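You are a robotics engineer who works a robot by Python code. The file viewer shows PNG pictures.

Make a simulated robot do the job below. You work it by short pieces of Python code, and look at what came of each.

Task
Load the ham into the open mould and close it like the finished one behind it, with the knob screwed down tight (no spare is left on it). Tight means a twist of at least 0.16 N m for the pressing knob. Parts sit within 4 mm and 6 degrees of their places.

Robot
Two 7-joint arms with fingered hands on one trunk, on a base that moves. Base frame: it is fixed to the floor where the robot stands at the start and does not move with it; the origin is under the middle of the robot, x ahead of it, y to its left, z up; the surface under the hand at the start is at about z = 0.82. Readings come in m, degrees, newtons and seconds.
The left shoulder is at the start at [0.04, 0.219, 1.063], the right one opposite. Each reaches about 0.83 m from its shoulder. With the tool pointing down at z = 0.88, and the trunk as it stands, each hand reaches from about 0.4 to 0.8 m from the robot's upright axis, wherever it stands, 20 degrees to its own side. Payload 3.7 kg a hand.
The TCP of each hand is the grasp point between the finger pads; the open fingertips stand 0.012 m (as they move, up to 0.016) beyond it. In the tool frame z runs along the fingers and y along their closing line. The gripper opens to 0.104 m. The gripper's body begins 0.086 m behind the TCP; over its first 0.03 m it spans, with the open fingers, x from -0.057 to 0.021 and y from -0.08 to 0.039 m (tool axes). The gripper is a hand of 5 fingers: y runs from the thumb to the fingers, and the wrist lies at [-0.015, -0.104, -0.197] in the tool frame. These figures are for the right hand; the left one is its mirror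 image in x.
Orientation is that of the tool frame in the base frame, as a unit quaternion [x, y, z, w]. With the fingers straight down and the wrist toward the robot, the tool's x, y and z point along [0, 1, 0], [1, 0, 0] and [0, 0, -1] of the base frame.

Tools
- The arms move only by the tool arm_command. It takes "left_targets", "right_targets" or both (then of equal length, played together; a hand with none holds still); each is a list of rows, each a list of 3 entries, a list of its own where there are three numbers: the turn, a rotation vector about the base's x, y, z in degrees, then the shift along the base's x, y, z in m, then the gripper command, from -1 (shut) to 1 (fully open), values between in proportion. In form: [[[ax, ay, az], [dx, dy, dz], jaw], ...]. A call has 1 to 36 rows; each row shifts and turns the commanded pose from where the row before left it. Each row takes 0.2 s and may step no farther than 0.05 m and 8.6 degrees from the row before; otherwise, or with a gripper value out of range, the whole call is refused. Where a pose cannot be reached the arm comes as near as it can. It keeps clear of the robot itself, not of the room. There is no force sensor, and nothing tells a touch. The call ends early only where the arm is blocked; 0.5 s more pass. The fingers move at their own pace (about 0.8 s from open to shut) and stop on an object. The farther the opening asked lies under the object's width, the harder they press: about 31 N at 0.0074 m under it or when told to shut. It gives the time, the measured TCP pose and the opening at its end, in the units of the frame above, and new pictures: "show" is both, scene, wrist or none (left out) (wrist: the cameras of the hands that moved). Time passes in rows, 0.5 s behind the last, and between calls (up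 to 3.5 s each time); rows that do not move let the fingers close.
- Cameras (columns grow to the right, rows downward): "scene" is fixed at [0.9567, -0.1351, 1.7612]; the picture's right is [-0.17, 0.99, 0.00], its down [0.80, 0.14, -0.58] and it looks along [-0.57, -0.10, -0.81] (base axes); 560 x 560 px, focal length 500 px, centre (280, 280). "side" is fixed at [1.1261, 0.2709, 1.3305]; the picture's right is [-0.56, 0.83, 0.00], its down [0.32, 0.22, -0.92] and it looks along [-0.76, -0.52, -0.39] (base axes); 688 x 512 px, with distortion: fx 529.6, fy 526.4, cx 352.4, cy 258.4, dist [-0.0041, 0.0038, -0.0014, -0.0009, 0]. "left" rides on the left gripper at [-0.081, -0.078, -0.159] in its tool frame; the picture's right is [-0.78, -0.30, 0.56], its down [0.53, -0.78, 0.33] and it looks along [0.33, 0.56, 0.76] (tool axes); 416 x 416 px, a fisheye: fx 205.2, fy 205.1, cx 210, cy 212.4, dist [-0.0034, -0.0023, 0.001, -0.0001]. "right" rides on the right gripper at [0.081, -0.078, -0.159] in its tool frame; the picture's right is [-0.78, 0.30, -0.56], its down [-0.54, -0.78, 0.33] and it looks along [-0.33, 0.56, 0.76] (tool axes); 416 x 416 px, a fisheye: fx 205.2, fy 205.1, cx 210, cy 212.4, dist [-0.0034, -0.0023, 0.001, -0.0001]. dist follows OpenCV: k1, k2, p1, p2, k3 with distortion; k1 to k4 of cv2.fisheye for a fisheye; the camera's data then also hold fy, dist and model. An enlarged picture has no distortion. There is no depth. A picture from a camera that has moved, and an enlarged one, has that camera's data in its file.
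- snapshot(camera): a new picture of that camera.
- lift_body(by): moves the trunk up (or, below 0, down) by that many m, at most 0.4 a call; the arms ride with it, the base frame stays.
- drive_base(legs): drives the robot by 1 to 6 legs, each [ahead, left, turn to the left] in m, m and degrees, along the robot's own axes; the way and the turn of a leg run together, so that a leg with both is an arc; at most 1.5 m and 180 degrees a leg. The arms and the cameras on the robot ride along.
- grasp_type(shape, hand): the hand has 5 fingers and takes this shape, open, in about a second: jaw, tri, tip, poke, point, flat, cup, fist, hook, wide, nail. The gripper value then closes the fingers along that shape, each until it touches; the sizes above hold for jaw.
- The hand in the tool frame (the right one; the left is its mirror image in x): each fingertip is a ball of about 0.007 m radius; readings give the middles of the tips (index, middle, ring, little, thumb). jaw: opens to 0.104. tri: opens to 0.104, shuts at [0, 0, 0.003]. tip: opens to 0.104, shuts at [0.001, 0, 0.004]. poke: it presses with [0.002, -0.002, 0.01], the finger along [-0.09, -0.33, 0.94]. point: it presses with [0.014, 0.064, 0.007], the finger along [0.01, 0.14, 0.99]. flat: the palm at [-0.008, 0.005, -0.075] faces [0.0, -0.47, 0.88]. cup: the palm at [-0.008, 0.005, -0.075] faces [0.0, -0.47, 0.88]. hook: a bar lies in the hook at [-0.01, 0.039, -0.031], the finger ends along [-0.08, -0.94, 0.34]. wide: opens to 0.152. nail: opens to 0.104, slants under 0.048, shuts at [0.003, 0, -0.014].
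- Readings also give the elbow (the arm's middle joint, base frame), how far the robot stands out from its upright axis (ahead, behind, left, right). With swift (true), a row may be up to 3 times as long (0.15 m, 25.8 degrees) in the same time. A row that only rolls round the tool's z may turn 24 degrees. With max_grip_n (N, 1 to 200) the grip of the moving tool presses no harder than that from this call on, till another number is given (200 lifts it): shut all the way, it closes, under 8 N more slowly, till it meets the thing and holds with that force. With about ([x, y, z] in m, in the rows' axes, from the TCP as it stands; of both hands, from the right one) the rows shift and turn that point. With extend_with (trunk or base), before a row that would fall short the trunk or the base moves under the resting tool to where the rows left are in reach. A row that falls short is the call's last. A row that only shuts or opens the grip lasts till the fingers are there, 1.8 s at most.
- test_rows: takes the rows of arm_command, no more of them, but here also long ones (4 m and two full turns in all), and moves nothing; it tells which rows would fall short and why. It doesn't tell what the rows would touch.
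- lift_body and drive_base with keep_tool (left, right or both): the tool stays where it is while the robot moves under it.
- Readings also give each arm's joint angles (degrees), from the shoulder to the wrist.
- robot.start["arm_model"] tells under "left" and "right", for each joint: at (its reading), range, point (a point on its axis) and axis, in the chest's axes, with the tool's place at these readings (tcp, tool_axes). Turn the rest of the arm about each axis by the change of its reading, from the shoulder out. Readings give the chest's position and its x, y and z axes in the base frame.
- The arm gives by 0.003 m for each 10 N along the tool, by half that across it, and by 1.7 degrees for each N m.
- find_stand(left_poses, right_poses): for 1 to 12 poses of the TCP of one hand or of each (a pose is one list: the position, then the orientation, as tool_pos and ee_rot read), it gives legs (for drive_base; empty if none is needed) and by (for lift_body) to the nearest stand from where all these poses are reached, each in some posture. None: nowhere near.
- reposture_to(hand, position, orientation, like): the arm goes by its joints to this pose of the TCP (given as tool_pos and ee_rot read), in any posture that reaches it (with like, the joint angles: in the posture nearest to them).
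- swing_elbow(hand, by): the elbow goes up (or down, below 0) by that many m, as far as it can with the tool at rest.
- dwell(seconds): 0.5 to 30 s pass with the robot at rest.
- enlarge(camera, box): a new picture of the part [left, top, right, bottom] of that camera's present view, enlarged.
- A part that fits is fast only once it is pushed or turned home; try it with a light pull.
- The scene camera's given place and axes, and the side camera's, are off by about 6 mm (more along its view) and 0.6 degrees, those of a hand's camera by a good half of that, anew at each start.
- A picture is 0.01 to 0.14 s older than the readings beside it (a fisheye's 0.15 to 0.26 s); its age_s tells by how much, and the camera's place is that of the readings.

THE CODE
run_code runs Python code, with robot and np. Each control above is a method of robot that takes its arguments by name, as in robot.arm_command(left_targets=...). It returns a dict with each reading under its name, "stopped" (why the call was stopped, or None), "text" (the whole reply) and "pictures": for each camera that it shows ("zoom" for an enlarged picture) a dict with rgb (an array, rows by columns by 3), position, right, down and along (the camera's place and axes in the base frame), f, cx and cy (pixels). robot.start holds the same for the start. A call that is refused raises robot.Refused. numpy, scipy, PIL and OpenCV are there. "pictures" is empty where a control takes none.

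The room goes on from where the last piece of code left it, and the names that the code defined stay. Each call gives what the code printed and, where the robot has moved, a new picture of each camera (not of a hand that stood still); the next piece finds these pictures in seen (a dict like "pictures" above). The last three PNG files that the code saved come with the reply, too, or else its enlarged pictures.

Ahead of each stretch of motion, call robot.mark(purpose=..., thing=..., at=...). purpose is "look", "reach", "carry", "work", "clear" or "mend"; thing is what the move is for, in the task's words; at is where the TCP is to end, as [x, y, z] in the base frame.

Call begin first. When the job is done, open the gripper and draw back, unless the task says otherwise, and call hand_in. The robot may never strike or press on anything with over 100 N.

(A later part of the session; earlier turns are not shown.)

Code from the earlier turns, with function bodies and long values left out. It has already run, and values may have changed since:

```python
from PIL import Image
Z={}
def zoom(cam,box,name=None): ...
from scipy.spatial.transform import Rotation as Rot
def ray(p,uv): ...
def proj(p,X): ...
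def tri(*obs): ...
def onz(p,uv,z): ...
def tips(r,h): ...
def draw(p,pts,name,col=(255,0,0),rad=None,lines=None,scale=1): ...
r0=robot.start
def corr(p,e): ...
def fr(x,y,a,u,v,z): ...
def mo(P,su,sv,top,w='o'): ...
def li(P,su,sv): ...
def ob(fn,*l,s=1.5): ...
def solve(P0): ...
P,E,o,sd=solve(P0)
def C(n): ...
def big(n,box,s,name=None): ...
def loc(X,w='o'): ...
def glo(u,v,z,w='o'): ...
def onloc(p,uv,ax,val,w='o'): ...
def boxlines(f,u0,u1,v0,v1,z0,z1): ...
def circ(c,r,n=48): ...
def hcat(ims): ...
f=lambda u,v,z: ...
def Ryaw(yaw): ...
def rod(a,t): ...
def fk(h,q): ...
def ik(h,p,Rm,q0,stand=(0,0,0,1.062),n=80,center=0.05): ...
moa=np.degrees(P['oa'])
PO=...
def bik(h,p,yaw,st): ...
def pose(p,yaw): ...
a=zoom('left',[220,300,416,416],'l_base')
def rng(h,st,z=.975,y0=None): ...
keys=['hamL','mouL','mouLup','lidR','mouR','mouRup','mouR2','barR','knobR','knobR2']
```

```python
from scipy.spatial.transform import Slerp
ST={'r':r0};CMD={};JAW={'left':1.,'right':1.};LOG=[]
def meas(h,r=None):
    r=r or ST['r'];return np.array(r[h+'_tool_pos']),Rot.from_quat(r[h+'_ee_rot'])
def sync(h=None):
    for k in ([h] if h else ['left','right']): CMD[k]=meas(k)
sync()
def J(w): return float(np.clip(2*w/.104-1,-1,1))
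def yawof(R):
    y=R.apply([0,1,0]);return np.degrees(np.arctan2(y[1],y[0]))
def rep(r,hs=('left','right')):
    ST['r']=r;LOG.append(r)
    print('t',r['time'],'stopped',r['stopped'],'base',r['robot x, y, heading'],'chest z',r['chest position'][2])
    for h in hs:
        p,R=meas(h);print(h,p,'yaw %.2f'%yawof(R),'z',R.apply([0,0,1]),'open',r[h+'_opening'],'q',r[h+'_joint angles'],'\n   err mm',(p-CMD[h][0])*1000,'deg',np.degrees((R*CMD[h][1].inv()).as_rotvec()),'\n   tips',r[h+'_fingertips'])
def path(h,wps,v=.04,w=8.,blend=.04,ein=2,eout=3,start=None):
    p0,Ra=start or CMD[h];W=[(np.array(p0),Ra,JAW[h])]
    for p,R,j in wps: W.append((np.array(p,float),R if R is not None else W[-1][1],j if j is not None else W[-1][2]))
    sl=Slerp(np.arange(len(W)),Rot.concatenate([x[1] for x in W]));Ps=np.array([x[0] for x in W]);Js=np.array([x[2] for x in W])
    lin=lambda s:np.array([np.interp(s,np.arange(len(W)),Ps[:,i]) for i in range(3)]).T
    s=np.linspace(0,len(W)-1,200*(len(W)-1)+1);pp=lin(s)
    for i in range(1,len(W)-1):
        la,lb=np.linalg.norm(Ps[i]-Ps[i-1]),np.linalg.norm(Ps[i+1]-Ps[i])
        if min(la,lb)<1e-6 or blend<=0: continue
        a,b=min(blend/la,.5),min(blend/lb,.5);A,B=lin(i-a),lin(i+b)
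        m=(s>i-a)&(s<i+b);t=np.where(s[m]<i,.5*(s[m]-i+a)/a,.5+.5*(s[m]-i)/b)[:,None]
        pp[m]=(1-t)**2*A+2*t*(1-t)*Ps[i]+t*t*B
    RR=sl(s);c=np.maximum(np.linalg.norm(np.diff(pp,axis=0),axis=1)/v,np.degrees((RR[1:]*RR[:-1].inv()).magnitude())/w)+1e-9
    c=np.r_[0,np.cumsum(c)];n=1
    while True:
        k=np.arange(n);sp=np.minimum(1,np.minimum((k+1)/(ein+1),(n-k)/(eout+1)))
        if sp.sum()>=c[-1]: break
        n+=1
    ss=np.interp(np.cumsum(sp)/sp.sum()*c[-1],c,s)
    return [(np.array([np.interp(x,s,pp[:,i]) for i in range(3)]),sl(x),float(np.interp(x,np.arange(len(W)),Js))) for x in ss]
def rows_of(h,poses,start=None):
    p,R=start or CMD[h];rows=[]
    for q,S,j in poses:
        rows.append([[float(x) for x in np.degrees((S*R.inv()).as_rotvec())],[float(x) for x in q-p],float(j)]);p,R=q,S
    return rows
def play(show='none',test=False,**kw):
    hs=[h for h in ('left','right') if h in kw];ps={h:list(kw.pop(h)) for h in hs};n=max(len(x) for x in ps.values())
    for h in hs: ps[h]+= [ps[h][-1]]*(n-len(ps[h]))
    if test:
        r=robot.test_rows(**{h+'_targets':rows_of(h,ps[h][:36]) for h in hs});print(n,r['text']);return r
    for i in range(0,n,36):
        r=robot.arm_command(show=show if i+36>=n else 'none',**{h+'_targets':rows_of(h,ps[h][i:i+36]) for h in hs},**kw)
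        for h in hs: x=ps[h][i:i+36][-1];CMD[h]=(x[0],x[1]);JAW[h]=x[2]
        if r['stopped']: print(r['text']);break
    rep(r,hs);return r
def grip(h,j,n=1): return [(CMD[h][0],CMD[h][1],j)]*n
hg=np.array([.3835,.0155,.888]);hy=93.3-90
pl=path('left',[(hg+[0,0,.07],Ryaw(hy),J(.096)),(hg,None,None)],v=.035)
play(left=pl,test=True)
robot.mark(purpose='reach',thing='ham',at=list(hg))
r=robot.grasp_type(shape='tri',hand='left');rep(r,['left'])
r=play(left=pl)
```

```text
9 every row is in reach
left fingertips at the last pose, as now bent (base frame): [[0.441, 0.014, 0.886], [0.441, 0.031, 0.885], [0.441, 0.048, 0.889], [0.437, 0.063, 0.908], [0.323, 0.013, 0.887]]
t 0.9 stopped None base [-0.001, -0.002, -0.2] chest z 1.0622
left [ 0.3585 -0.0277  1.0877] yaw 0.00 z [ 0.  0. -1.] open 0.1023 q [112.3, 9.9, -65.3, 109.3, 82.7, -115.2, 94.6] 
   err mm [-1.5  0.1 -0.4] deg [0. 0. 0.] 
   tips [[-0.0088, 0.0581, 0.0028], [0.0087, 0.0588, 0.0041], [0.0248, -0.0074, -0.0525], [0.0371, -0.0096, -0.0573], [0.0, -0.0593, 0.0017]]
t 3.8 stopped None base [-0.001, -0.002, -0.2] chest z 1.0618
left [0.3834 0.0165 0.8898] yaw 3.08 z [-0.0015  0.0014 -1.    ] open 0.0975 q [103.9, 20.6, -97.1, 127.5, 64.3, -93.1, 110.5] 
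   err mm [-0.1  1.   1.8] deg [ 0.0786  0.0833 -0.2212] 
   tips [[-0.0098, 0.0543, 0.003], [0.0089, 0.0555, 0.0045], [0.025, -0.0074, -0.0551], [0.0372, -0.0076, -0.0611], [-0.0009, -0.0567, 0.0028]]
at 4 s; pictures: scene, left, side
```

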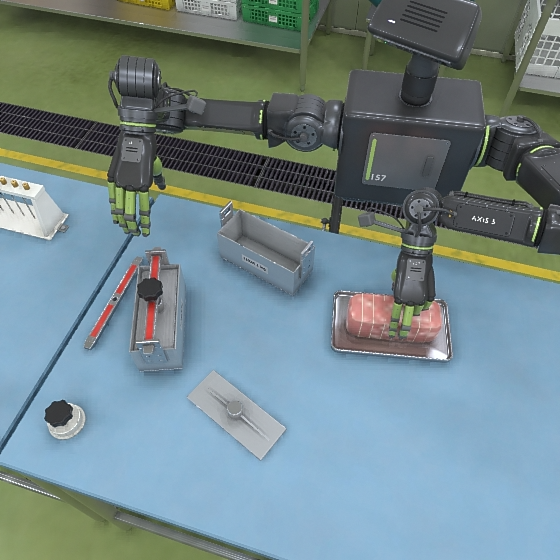

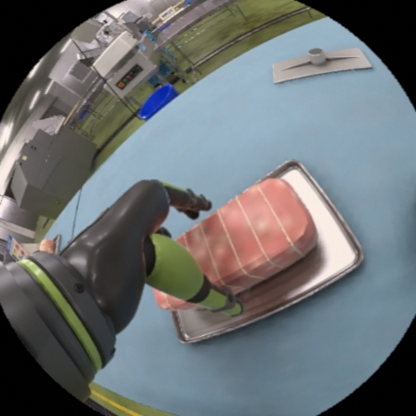

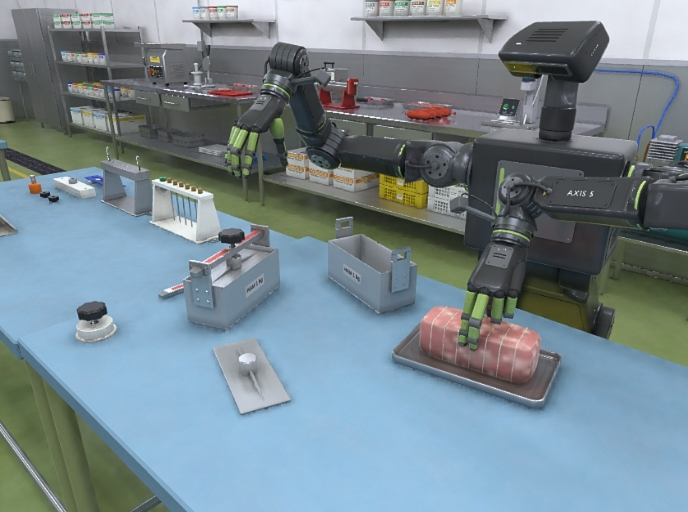

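```python
def zc(cam,box,name=None):
    p=zoom(cam,box)
    if name: Z[name]=p
    return corr(p,E[cam[0] if cam!='side' else 'd'])
def zat(cam,X,half,name=None):
    p=corr((seen if cam in seen else SEEN)[cam],E[cam[0] if cam!='side' else 'd']) if cam in ('left','right') else corr(r0['pictures'][cam],E[cam[0] if cam!='side' else 'd'])
    c=proj(p,np.array(X));H,W=p['rgb'].shape[:2];hw=half*W/H
    x0=int(np.clip(c[0]-hw,0,W-2*hw));y0=int(np.clip(c[1]-half,0,H-2*half))
    return zc(cam,[x0,y0,x0+int(2*hw),y0+int(2*half)],name)
SEEN=dict(r0['pictures']);SEEN.update(seen)
T=tips(ST['r'],'left')[[0,1,4]]
a=zat('side',hg,55,'d_h1');b=zat('scene',hg,55,'s_h1');c=zat('left',hg-[0,0,.02],85,'l_h1')
L=boxlines(f,-.095,.095,-.036,.036,.8235,.895)
Image.fromarray(hcat([draw(x,T,None,(0,255,0),rad=.007,lines=L,scale=s) for x,s in ((a,1),(b,1),(c,1.4))])).save('o1.png')
```

```text
at 4 s; pictures: o1.png
```

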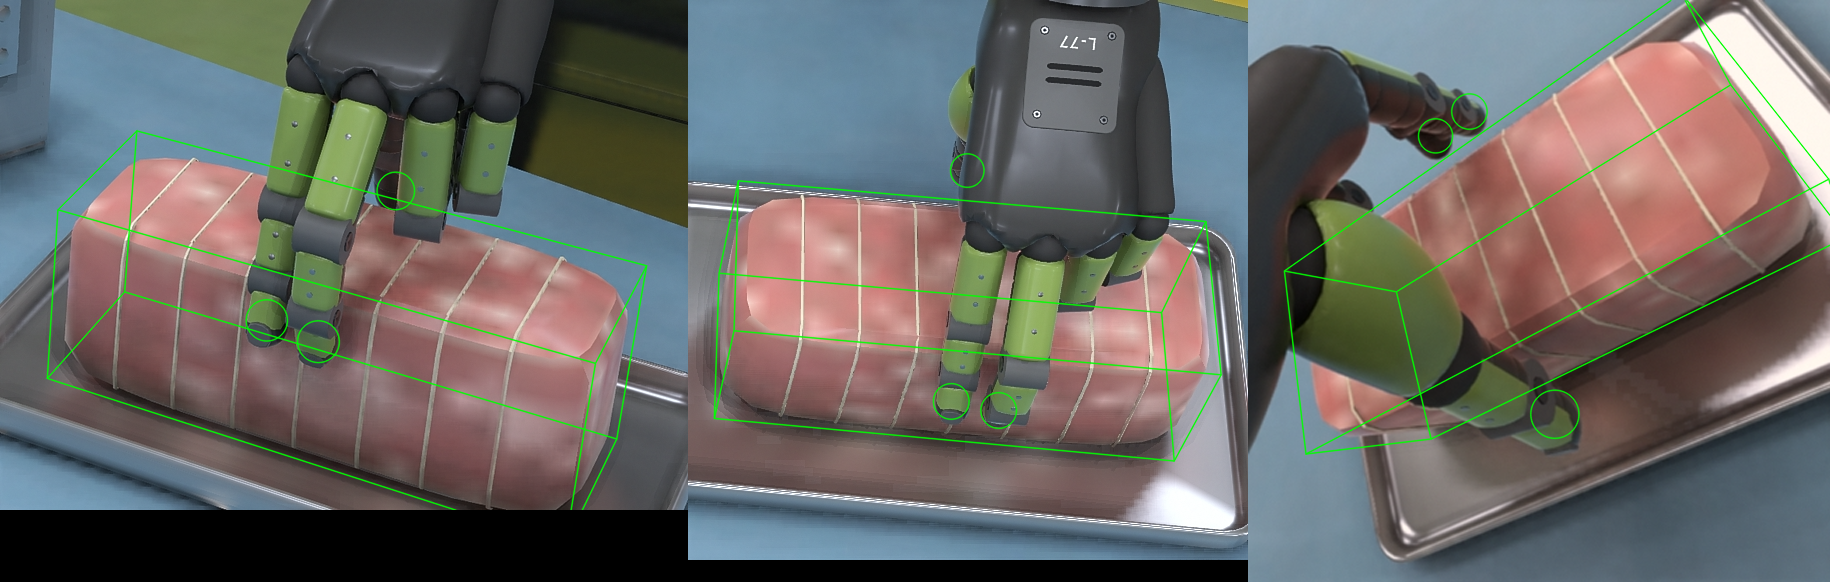

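```python
p,R=CMD['left'];p2=p-[0,0,.0045]
robot.mark(purpose='reach',thing='ham',at=list(p2))
r=play(left=[(p2,R,J(.09)),(p2,R,-1)])
robot.mark(purpose='carry',thing='ham',at=list(p2+[0,0,.15]))
if .06<r['left_opening']<.08:
    r=play(left=path('left',[(p2+[0,0,.15],None,-1)],v=.03,ein=3,eout=1))
```

```text
t 5.3 stopped None base [-0.001, -0.002, -0.2] chest z 1.0617
left [0.3824 0.0163 0.8833] yaw 3.08 z [-0.0029  0.0028 -1.    ] open 0.0803 q [103.3, 20.5, -97.7, 127.6, 63.5, -92.9, 110.8] 
   err mm [-1.1  0.8 -0.2] deg [ 0.1573  0.1666 -0.2212] 
   tips [[-0.0087, 0.042, 0.0062], [0.0092, 0.0407, 0.0038], [0.0248, -0.0072, -0.0612], [0.0358, -0.008, -0.067], [-0.0002, -0.0368, 0.0051]]
at 5 s; pictures: scene, left, side
```

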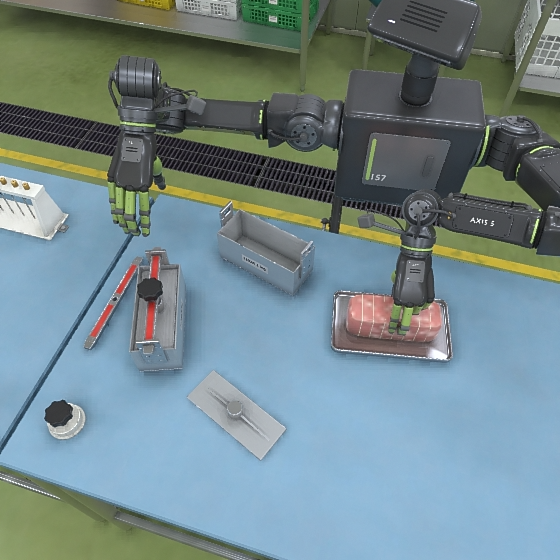

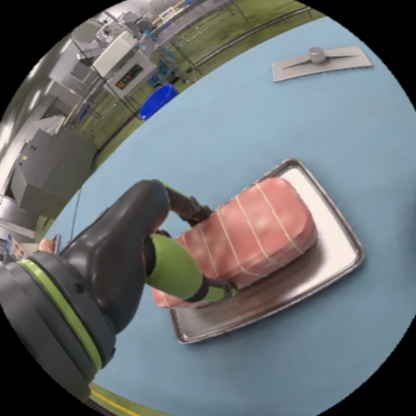

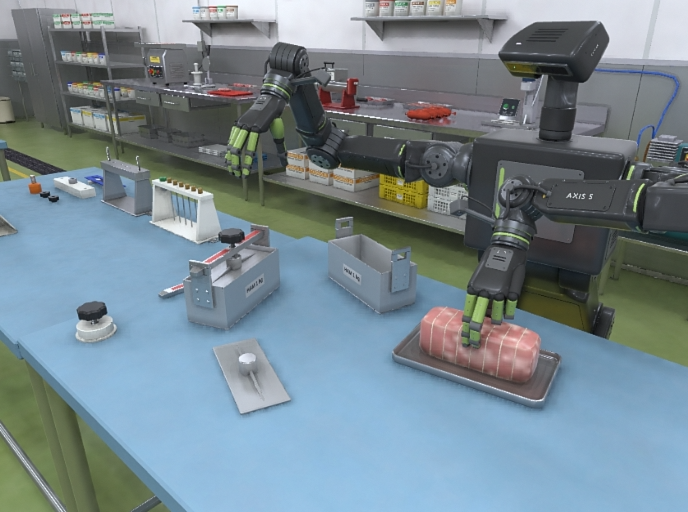

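```python
def views(X,hs=(55,55,85),hand='left',pts=(),lines=None,rad=.007,name='o1',tag=None):
    SEEN.update(seen)
    v=[zat('side',X,hs[0],tag and 'd_'+tag),zat('scene',X,hs[1],tag and 's_'+tag)]
    if hand: v.append(zat(hand,X,hs[2],tag and hand[0]+'_'+tag))
    Image.fromarray(hcat([draw(x,pts,None,(0,255,0),rad=rad,lines=lines,scale=s) for x,s in zip(v,(1,1,1.4))])).save(name+'.png')
    return v
print(ST['r']['text'])
v=views(hg,pts=tips(ST['r'],'left')[[0,1,4]],hs=(45,45,70))
```

```text
time: 5.3
left_tool_pos: [0.3824, 0.0163, 0.8833]
left_ee_rot: [0.688, 0.726, 0.0, -0.002]
left_opening: 0.0803
left_shape: tri
left_fingertips: [[-0.0087, 0.042, 0.0062], [0.0092, 0.0407, 0.0038], [0.0248, -0.0072, -0.0612], [0.0358, -0.008, -0.067], [-0.0002, -0.0368, 0.0051]]
left_joint angles: [103.3, 20.5, -97.7, 127.6, 63.5, -92.9, 110.8]
left_elbow: [0.3363, 0.3112, 1.1302]
right_tool_pos: [0.3554, -0.4712, 1.0788]
right_ee_rot: [0.707, 0.707, 0.001, 0.0]
right_opening: 0.1035
right_shape: jaw
right_fingertips: [[0.0058, 0.0575, 0.0029], [-0.0109, 0.0585, 0.0041], [-0.0276, 0.058, 0.0005], [-0.0416, 0.0567, -0.0191], [0.0003, -0.0596, 0.0025]]
right_joint angles: [6.7, 87.9, 40.3, 105.7, 90.9, -100.1, 14.6]
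right_elbow: [0.0561, -0.5387, 1.0659]
left joints allow a turn about the tool's z of: [260.0, -110.0]
trunk travel left (down, up): [-0.3, 0.171]
robot x, y, heading: [-0.001, -0.002, -0.2]
stands out: [0.453, 0.399, 0.373, 0.597]
chest position: [0.0002, -0.0023, 1.0617]
chest axes: [[1.0, 0.0, -0.0006], [0.0, 1.0, 0.002], [0.0006, -0.002, 1.0]]
at 5 s; pictures: o1.png
```

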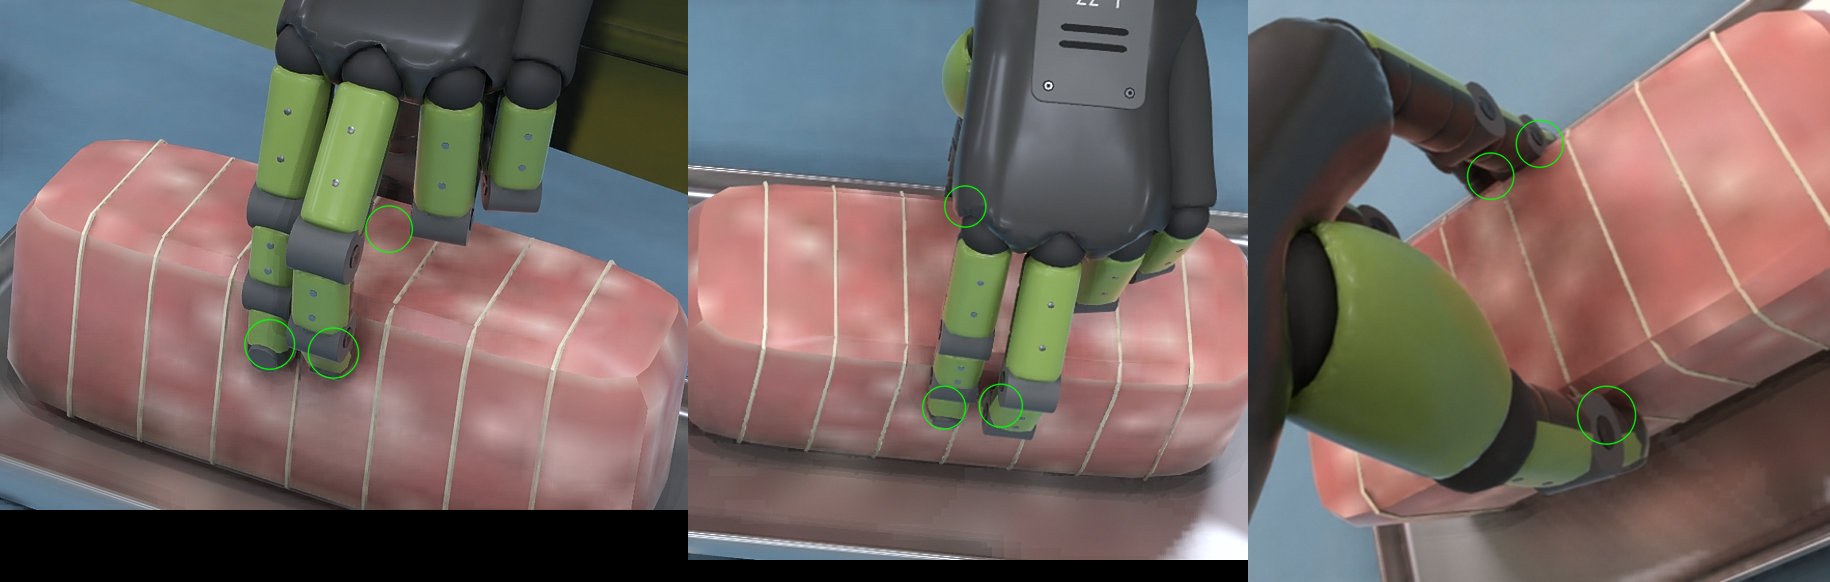

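```python
p2=CMD['left'][0]
robot.mark(purpose='carry',thing='ham',at=list(p2+[0,0,.155]))
r=play(left=path('left',[(p2+[0,0,.155],None,-1)],v=.028,ein=4,eout=2))
```

```text
t 8.1 stopped None base [-0.001, -0.002, -0.2] chest z 1.0639
left [0.3829 0.0165 1.0395] yaw 3.08 z [-0.0043  0.0013 -1.    ] open 0.0748 q [118.0, 21.9, -81.2, 117.8, 85.4, -100.4, 97.3] 
   err mm [-0.6  1.   1. ] deg [ 0.074   0.2453 -0.2212] 
   tips [[-0.0102, 0.041, 0.0059], [0.0083, 0.0406, 0.0041], [0.0247, -0.004, -0.066], [0.0369, -0.0056, -0.0705], [-0.0008, -0.0368, 0.0044]]
at 8 s; pictures: scene, left, side
```

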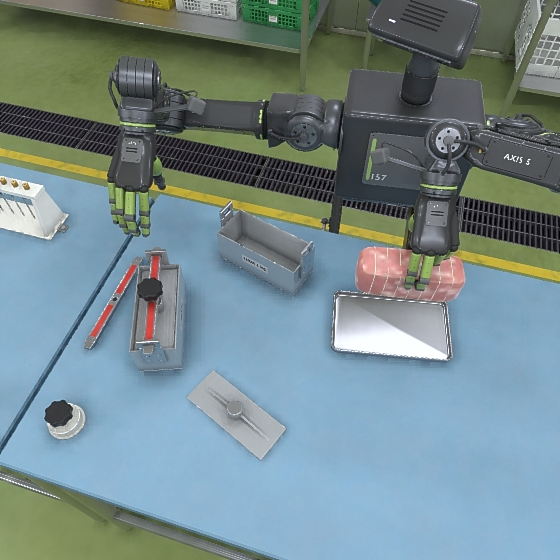

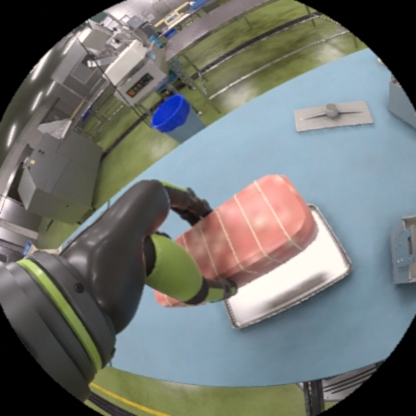

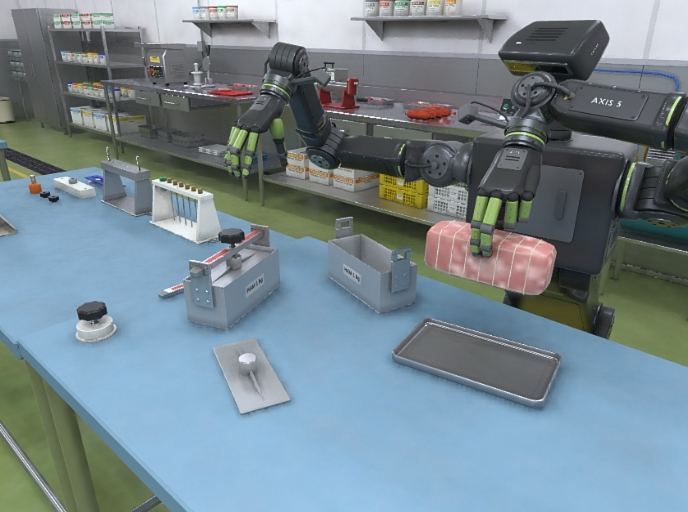

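```python
PO['knobR4']=('right',[P['kx'],P['ky'],.87],-45);PO['knobR2up']=('right',[P['kx'],P['ky'],.93],-30)
PO['mouR3']=('right',[P['ox'],P['oy'],.92],70);PO['mouR3up']=('right',[P['ox'],P['oy'],1.0],70);PO['lidR2']=('right',[P['lx'],P['ly'],.843],40)
keys=['mouL','mouLup','lidR','lidR2','mouR3','mouR3up','mouR2','barR','knobR2','knobR4','knobR2up']
print(keys)
for st in ((-.03,-.19,0,1.062),(-.025,-.195,0,1.062),(-.03,-.195,3,1.062),(-.04,-.195,5,1.062),(-.03,-.195,0,1.12)):
    print(st,[int(bik(*PO[k],st)[0]) for k in keys],rng('right',st))
# emulate the stand for the robot's own test
off=np.array([.03,.193,0])
pl=path('left',[(np.array([P['ox'],P['oy'],1.04])+off,Ryaw(moa-90),-1),(np.array([P['ox'],P['oy'],.92])+off,None,None)])
r=play(left=pl,test=True)
```

```text
['mouL', 'mouLup', 'lidR', 'lidR2', 'mouR3', 'mouR3up', 'mouR2', 'barR', 'knobR2', 'knobR4', 'knobR2up']
(-0.03, -0.19, 0, 1.062) [16, 24, 22, 39, 1, 7, 16, 23, 23, 5, 19] [60, 270]
(-0.025, -0.195, 0, 1.062) [14, 22, 21, 40, 0, 6, 16, 24, 29, 20, 26] [60, 270]
(-0.03, -0.195, 3, 1.062) [16, 25, 20, 44, -5, 5, 16, 25, 34, 27, 31] [60, 270]
(-0.04, -0.195, 5, 1.062) [19, 27, 20, 44, -3, 5, 16, 26, 32, 24, 29] [60, 270]
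(-0.03, -0.195, 0, 1.12) [14, 18, 27, 38, 0, 2, 19, 28, 22, 5, 25] [75, 270]
9 every row is in reach
left fingertips at the last pose, as now bent (base frame): [[0.32, -0.109, 0.915], [0.326, -0.093, 0.917], [0.292, -0.06, 0.987], [0.295, -0.048, 0.991], [0.251, -0.07, 0.917]]
at 8 s; pictures: scene, side
```

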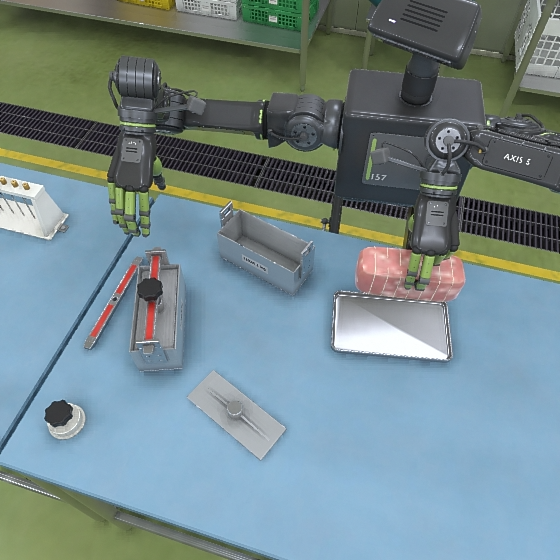

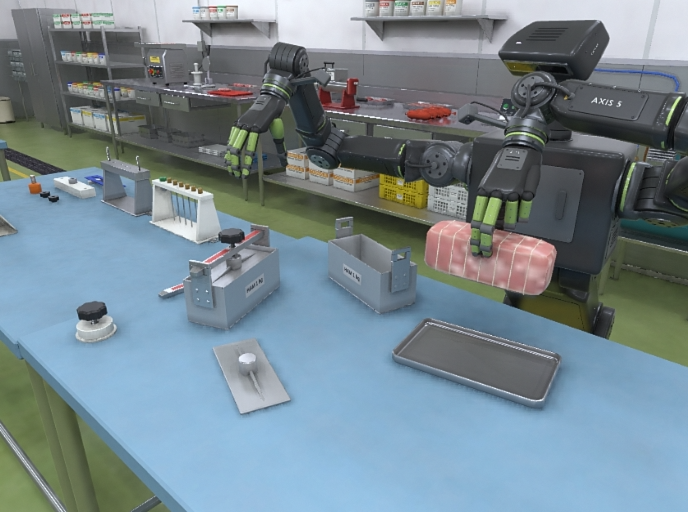

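```python
robot.mark(purpose='carry',thing='ham',at=[.34,-.14,1.04])
r=robot.drive_base(legs=[[-.047,-.186,5]]);ST['r']=r;sync();rep(r);print(r['stands out'])
```

```text
t 10.4 stopped None base [-0.0406, -0.1893, 4.8] chest z 1.0622
left [ 0.3396 -0.1395  1.0396] yaw 8.19 z [-0.0043  0.0011 -1.    ] open 0.0748 q [118.0, 21.9, -81.3, 117.7, 85.3, -100.4, 97.3] 
   err mm [0. 0. 0.] deg [0. 0. 0.] 
   tips [[-0.0102, 0.041, 0.0059], [0.0083, 0.0406, 0.0041], [0.0247, -0.004, -0.066], [0.0369, -0.0056, -0.0705], [-0.0008, -0.0368, 0.0044]]
right [ 0.3552 -0.6275  1.0783] yaw 4.87 z [ 0.0014  0.0015 -1.    ] open 0.1035 q [6.7, 87.6, 40.4, 106.0, 90.7, -100.2, 14.7] 
   err mm [0. 0. 0.] deg [0. 0. 0.] 
   tips [[0.0058, 0.0575, 0.0029], [-0.0109, 0.0585, 0.0041], [-0.0276, 0.058, 0.0005], [-0.0416, 0.0567, -0.0191], [0.0003, -0.0596, 0.0025]]
[0.452, 0.398, 0.377, 0.597]
at 10 s; pictures: scene, right, left, side
```

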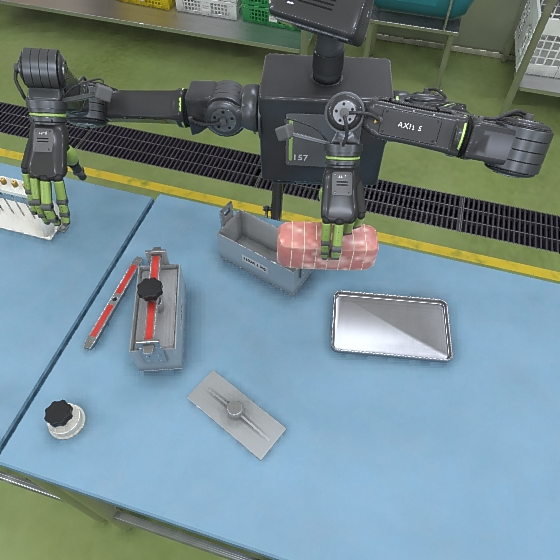

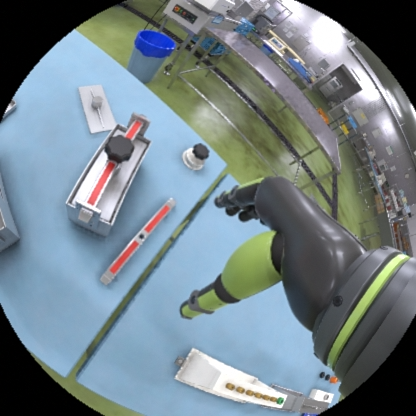

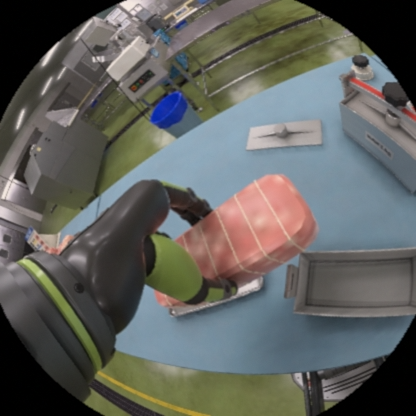

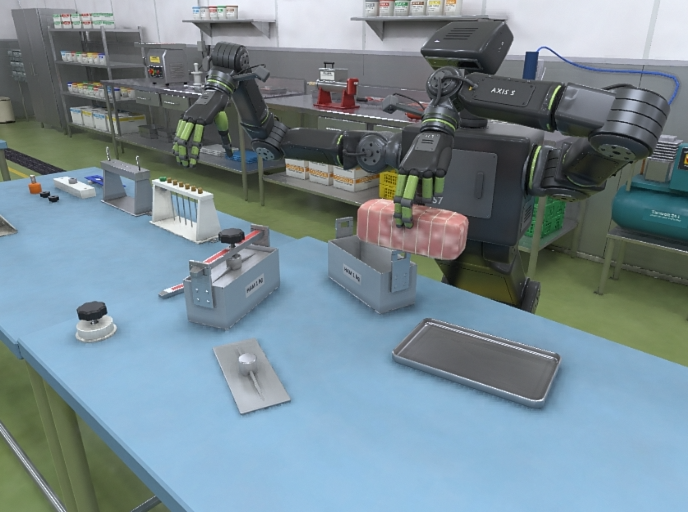

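```python
pt,Rt=meas('left')
ft=lambda u,v,z:pt+Rt.apply([u,v,z])
L=boxlines(ft,-.096,.094,-.034,.038,-.0115,.060)
v=views(ft(0,0,.02),pts=tips(ST['r'],'left')[[0,1,4]],hs=(52,62,100),lines=L,tag='h2')
Image.fromarray(hcat([Z['d_h2']['rgb'],Z['s_h2']['rgb']])).save('o2.png')
```

```text
at 10 s; pictures: o1.png, o2.png
```

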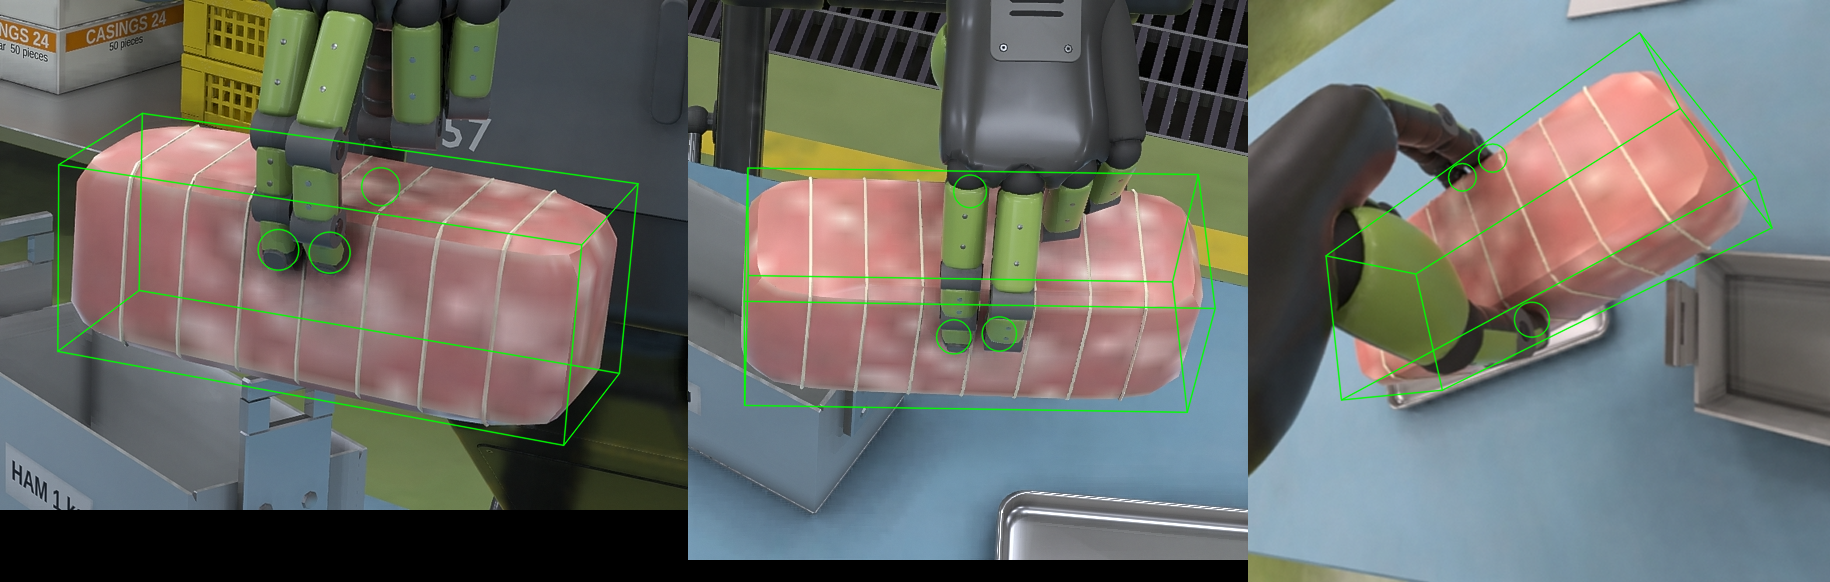

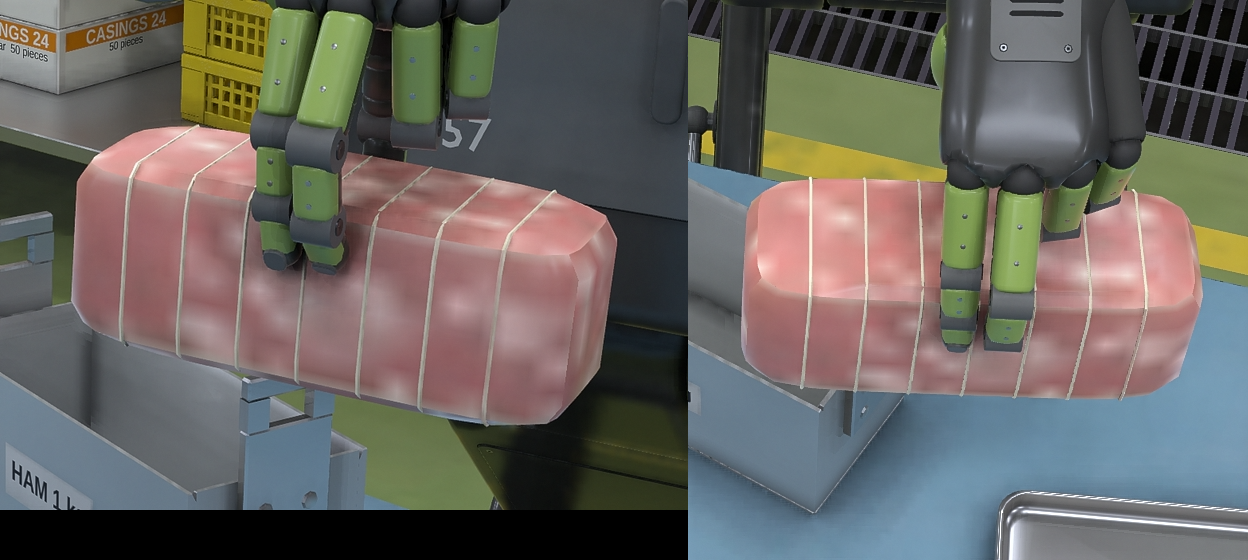

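```python
tg=glo(.001,0,1.022-P['z0'])
robot.mark(purpose='carry',thing='ham',at=list(tg))
r=play(left=path('left',[(tg+[.01,.015,.016],Ryaw(moa-90+3),-1),(tg,Ryaw(moa-90),-1)],v=.03,w=6,ein=3))
```

```text
t 12.5 stopped None base [-0.0405, -0.1892, 4.8] chest z 1.0633
left [ 0.257  -0.2751  1.0213] yaw -23.83 z [-0.0011  0.0017 -1.    ] open 0.0748 q [115.8, 3.8, -75.8, 118.1, 83.0, -90.1, 88.7] 
   err mm [-0.261   2.1826 -0.7   ] deg [ 0.0958  0.0628 -0.2801] 
   tips [[-0.0102, 0.041, 0.0059], [0.0083, 0.0406, 0.0041], [0.0247, -0.004, -0.066], [0.0369, -0.0056, -0.0705], [-0.0008, -0.0368, 0.0044]]
at 13 s; pictures: scene, left, side
```

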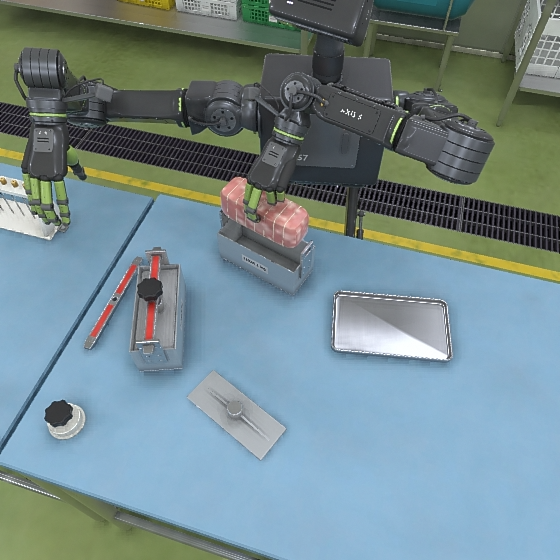

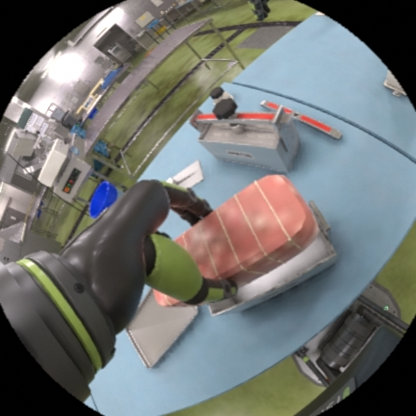

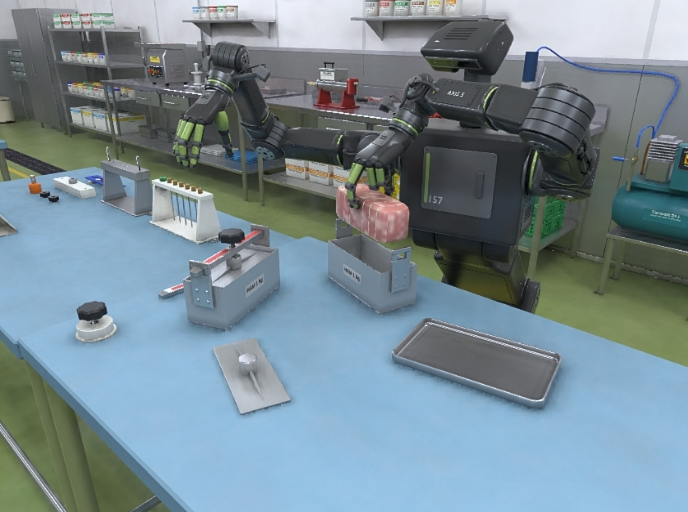

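```python
def mouldlines(w='o'):
    g=lambda u,v,z:glo(u,v,z,w)
    L=boxlines(g,-.1016,.1016,-.0435,.0435,0,P['H'])
    for s in (-1,1):
        L+=boxlines(g,s*.1016,s*.107,-.021,.021,.1325,.1325)+boxlines(g,s*.1016,s*.107,-.0107,.0107,.1108,.124)
    return L
pt,Rt=meas('left');print(loc(pt))
zt=pt[2]-P['z0']
L=mouldlines()+boxlines(glo,-.0994,.0994,-.0413,.0413,zt-.06,zt+.0115)
v=views(glo(0,0,.13),hs=(62,70,110),lines=L,tag='h3')
```

```text
[0.0029 0.0011 0.2006]
at 13 s; pictures: o1.png
```

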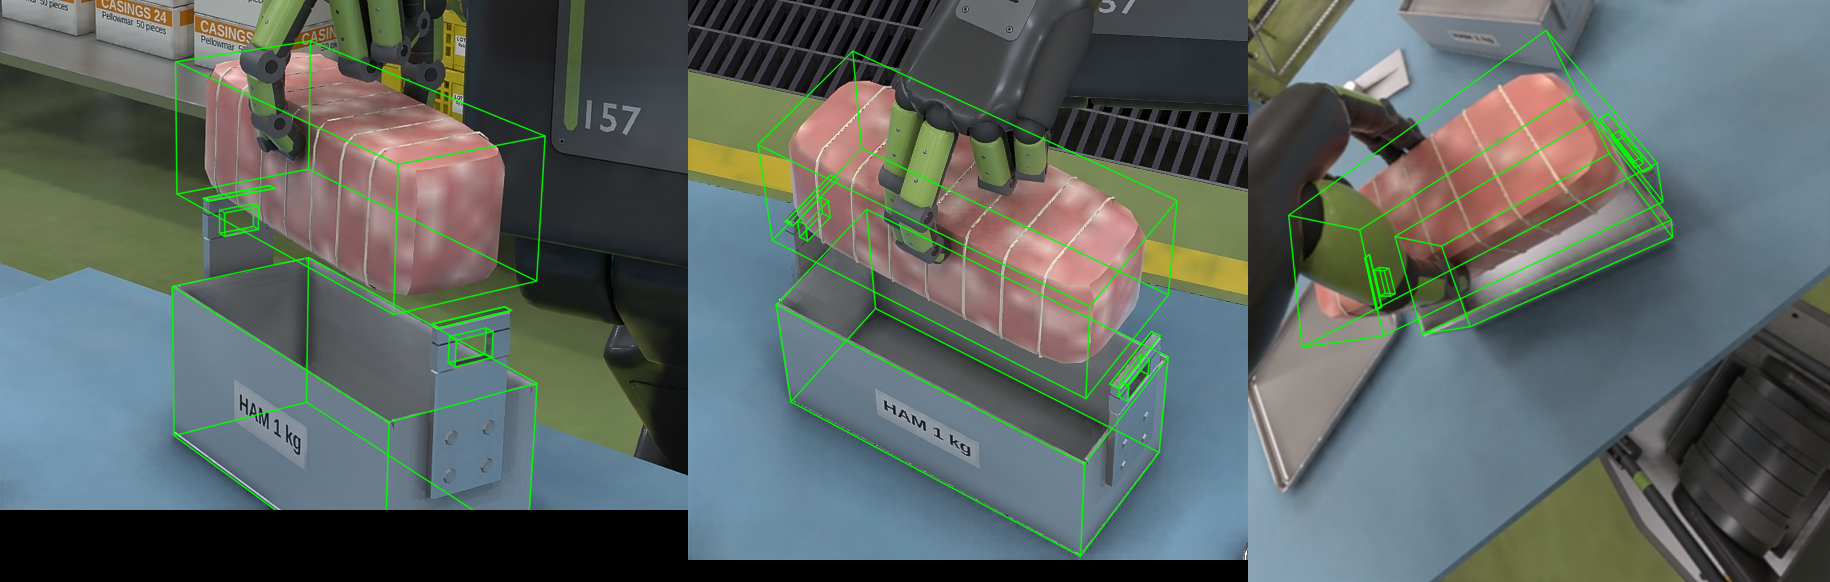

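```python
tg=glo(0,-.0005,.9255-P['z0'])
robot.mark(purpose='carry',thing='ham',at=list(tg))
r=play(left=path('left',[(tg,Ryaw(moa-90),-1)],v=.018,ein=2,eout=4))
L=mouldlines()
v=views(glo(0,0,.08),hs=(50,55,100),tag='h4')
```

```text
t 14.8 stopped None base [-0.0405, -0.1892, 4.8] chest z 1.0636
left [ 0.2576 -0.2778  0.9257] yaw -23.83 z [-0.0028  0.0006 -1.    ] open 0.0747 q [107.9, 1.5, -88.6, 124.8, 68.8, -85.2, 98.1] 
   err mm [0.2801 0.5991 0.2   ] deg [ 0.0331  0.1586 -0.2801] 
   tips [[-0.0102, 0.041, 0.0059], [0.0083, 0.0406, 0.0041], [0.0247, -0.004, -0.066], [0.0369, -0.0056, -0.0705], [-0.0008, -0.0368, 0.0044]]
at 15 s; pictures: scene, left, side, o1.png
```

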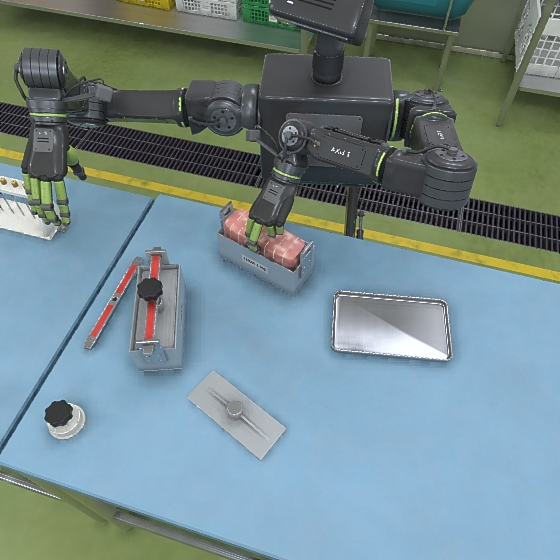

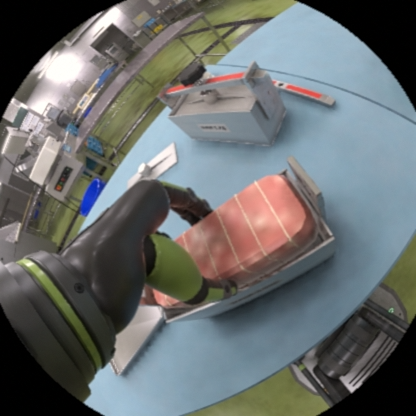

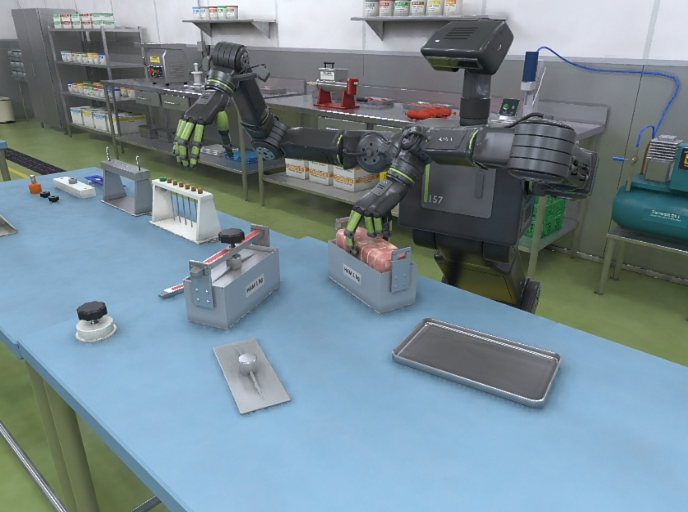

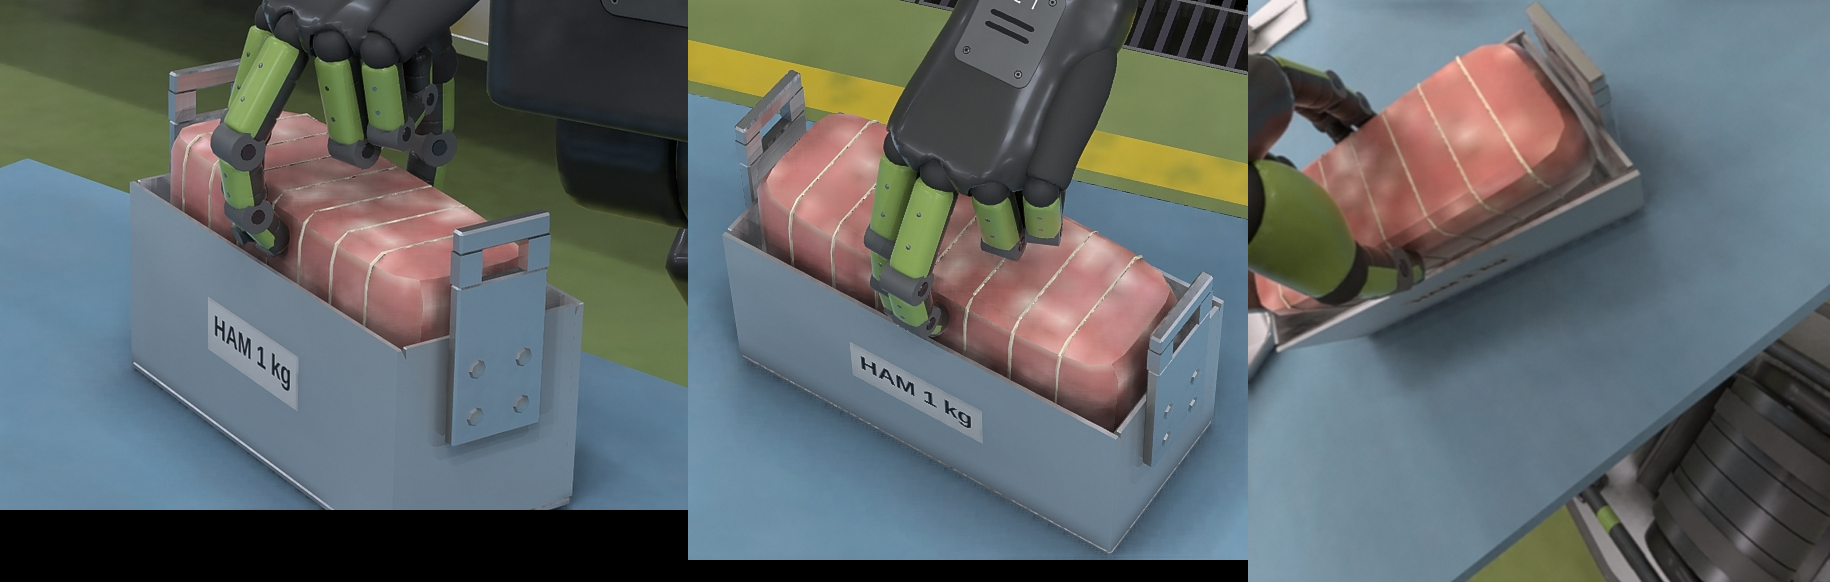

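```python
st=(-.0405,-.1892,4.8,1.063)
for y in (-20,-30,-40,-50):
    print('L',y,[int(bik('left',p,yy,st)[0]) for p,yy in (([P['lx'],P['ly'],.845],y),([P['lx'],P['ly'],.90],y),([P['ox'],P['oy'],.918],y+6.5))])
for y in (-30,60,70,80,90):
    print('R',y,[int(bik('right',p,yy,st)[0]) for p,yy in (([P['lx'],P['ly'],.845],y),([P['lx'],P['ly'],.90],y),([P['ox'],P['oy'],.918],y+6.5))])
pl=path('left',[(glo(0,0,.18),None,None),([P['lx']-.03,P['ly'],.93],Ryaw(-30),None),([P['lx'],P['ly'],.845],None,None)])
r=play(left=pl,test=True)
```

```text
L -20 [1, 0, 19]
L -30 [-15, -16, 20]
L -40 [-6, -7, 18]
L -50 [-19, -18, 18]
R -30 [20, 16, -19]
R 60 [41, 36, -10]
R 70 [37, 33, 1]
R 80 [20, 19, 5]
R 90 [-11, -11, 9]
15 every row is in reach
left fingertips at the last pose, as now bent (base frame): [[0.656, -0.3, 0.84], [0.664, -0.285, 0.842], [0.634, -0.248, 0.912], [0.638, -0.236, 0.916], [0.592, -0.254, 0.842]]
at 15 s; pictures: scene, side
```

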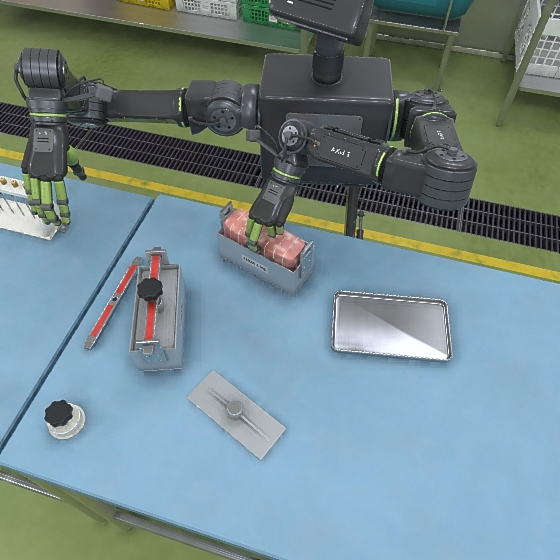

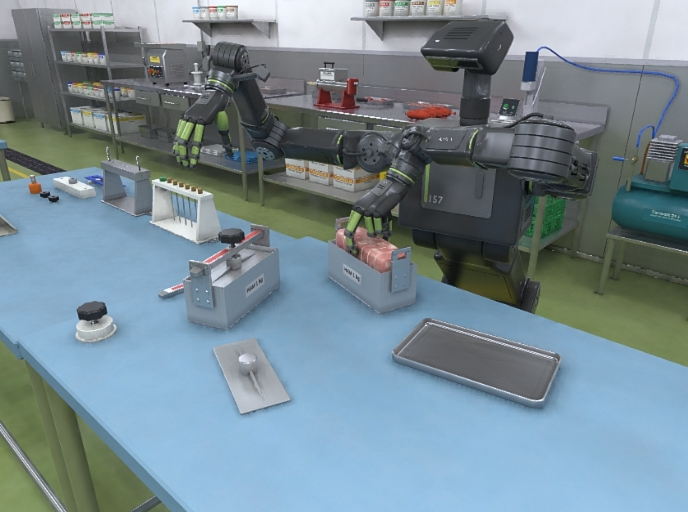

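```python
p,R=CMD['left']
robot.mark(purpose='clear',thing='ham',at=list(p+[0,0,.05]))
ps=[(p,R,J(w)) for w in (.062,.066,.070,.074,.078,.084)]
JAW['left']=J(.084)
ps+=path('left',[(p+[0,0,.05],None,J(.084))],v=.03,ein=1,eout=1)
r=play(left=ps)
v=views(glo(0,0,.08),hs=(50,55,100),tag='h5',lines=mouldlines())
```

```text
t 18.0 stopped None base [-0.0405, -0.1892, 4.8] chest z 1.0637
left [ 0.2566 -0.2784  0.9774] yaw -23.83 z [-0.0028  0.0006 -1.    ] open 0.0857 q [111.9, 2.8, -81.5, 121.9, 76.5, -87.7, 93.4] 
   err mm [-0.7199 -0.0009  1.9   ] deg [ 0.0331  0.1586 -0.2801] 
   tips [[-0.0084, 0.0484, 0.0039], [0.0082, 0.0494, 0.0047], [0.0256, -0.0072, -0.0549], [0.036, -0.0081, -0.0615], [-0.0001, -0.051, 0.003]]
at 18 s; pictures: scene, left, side, o1.png
```

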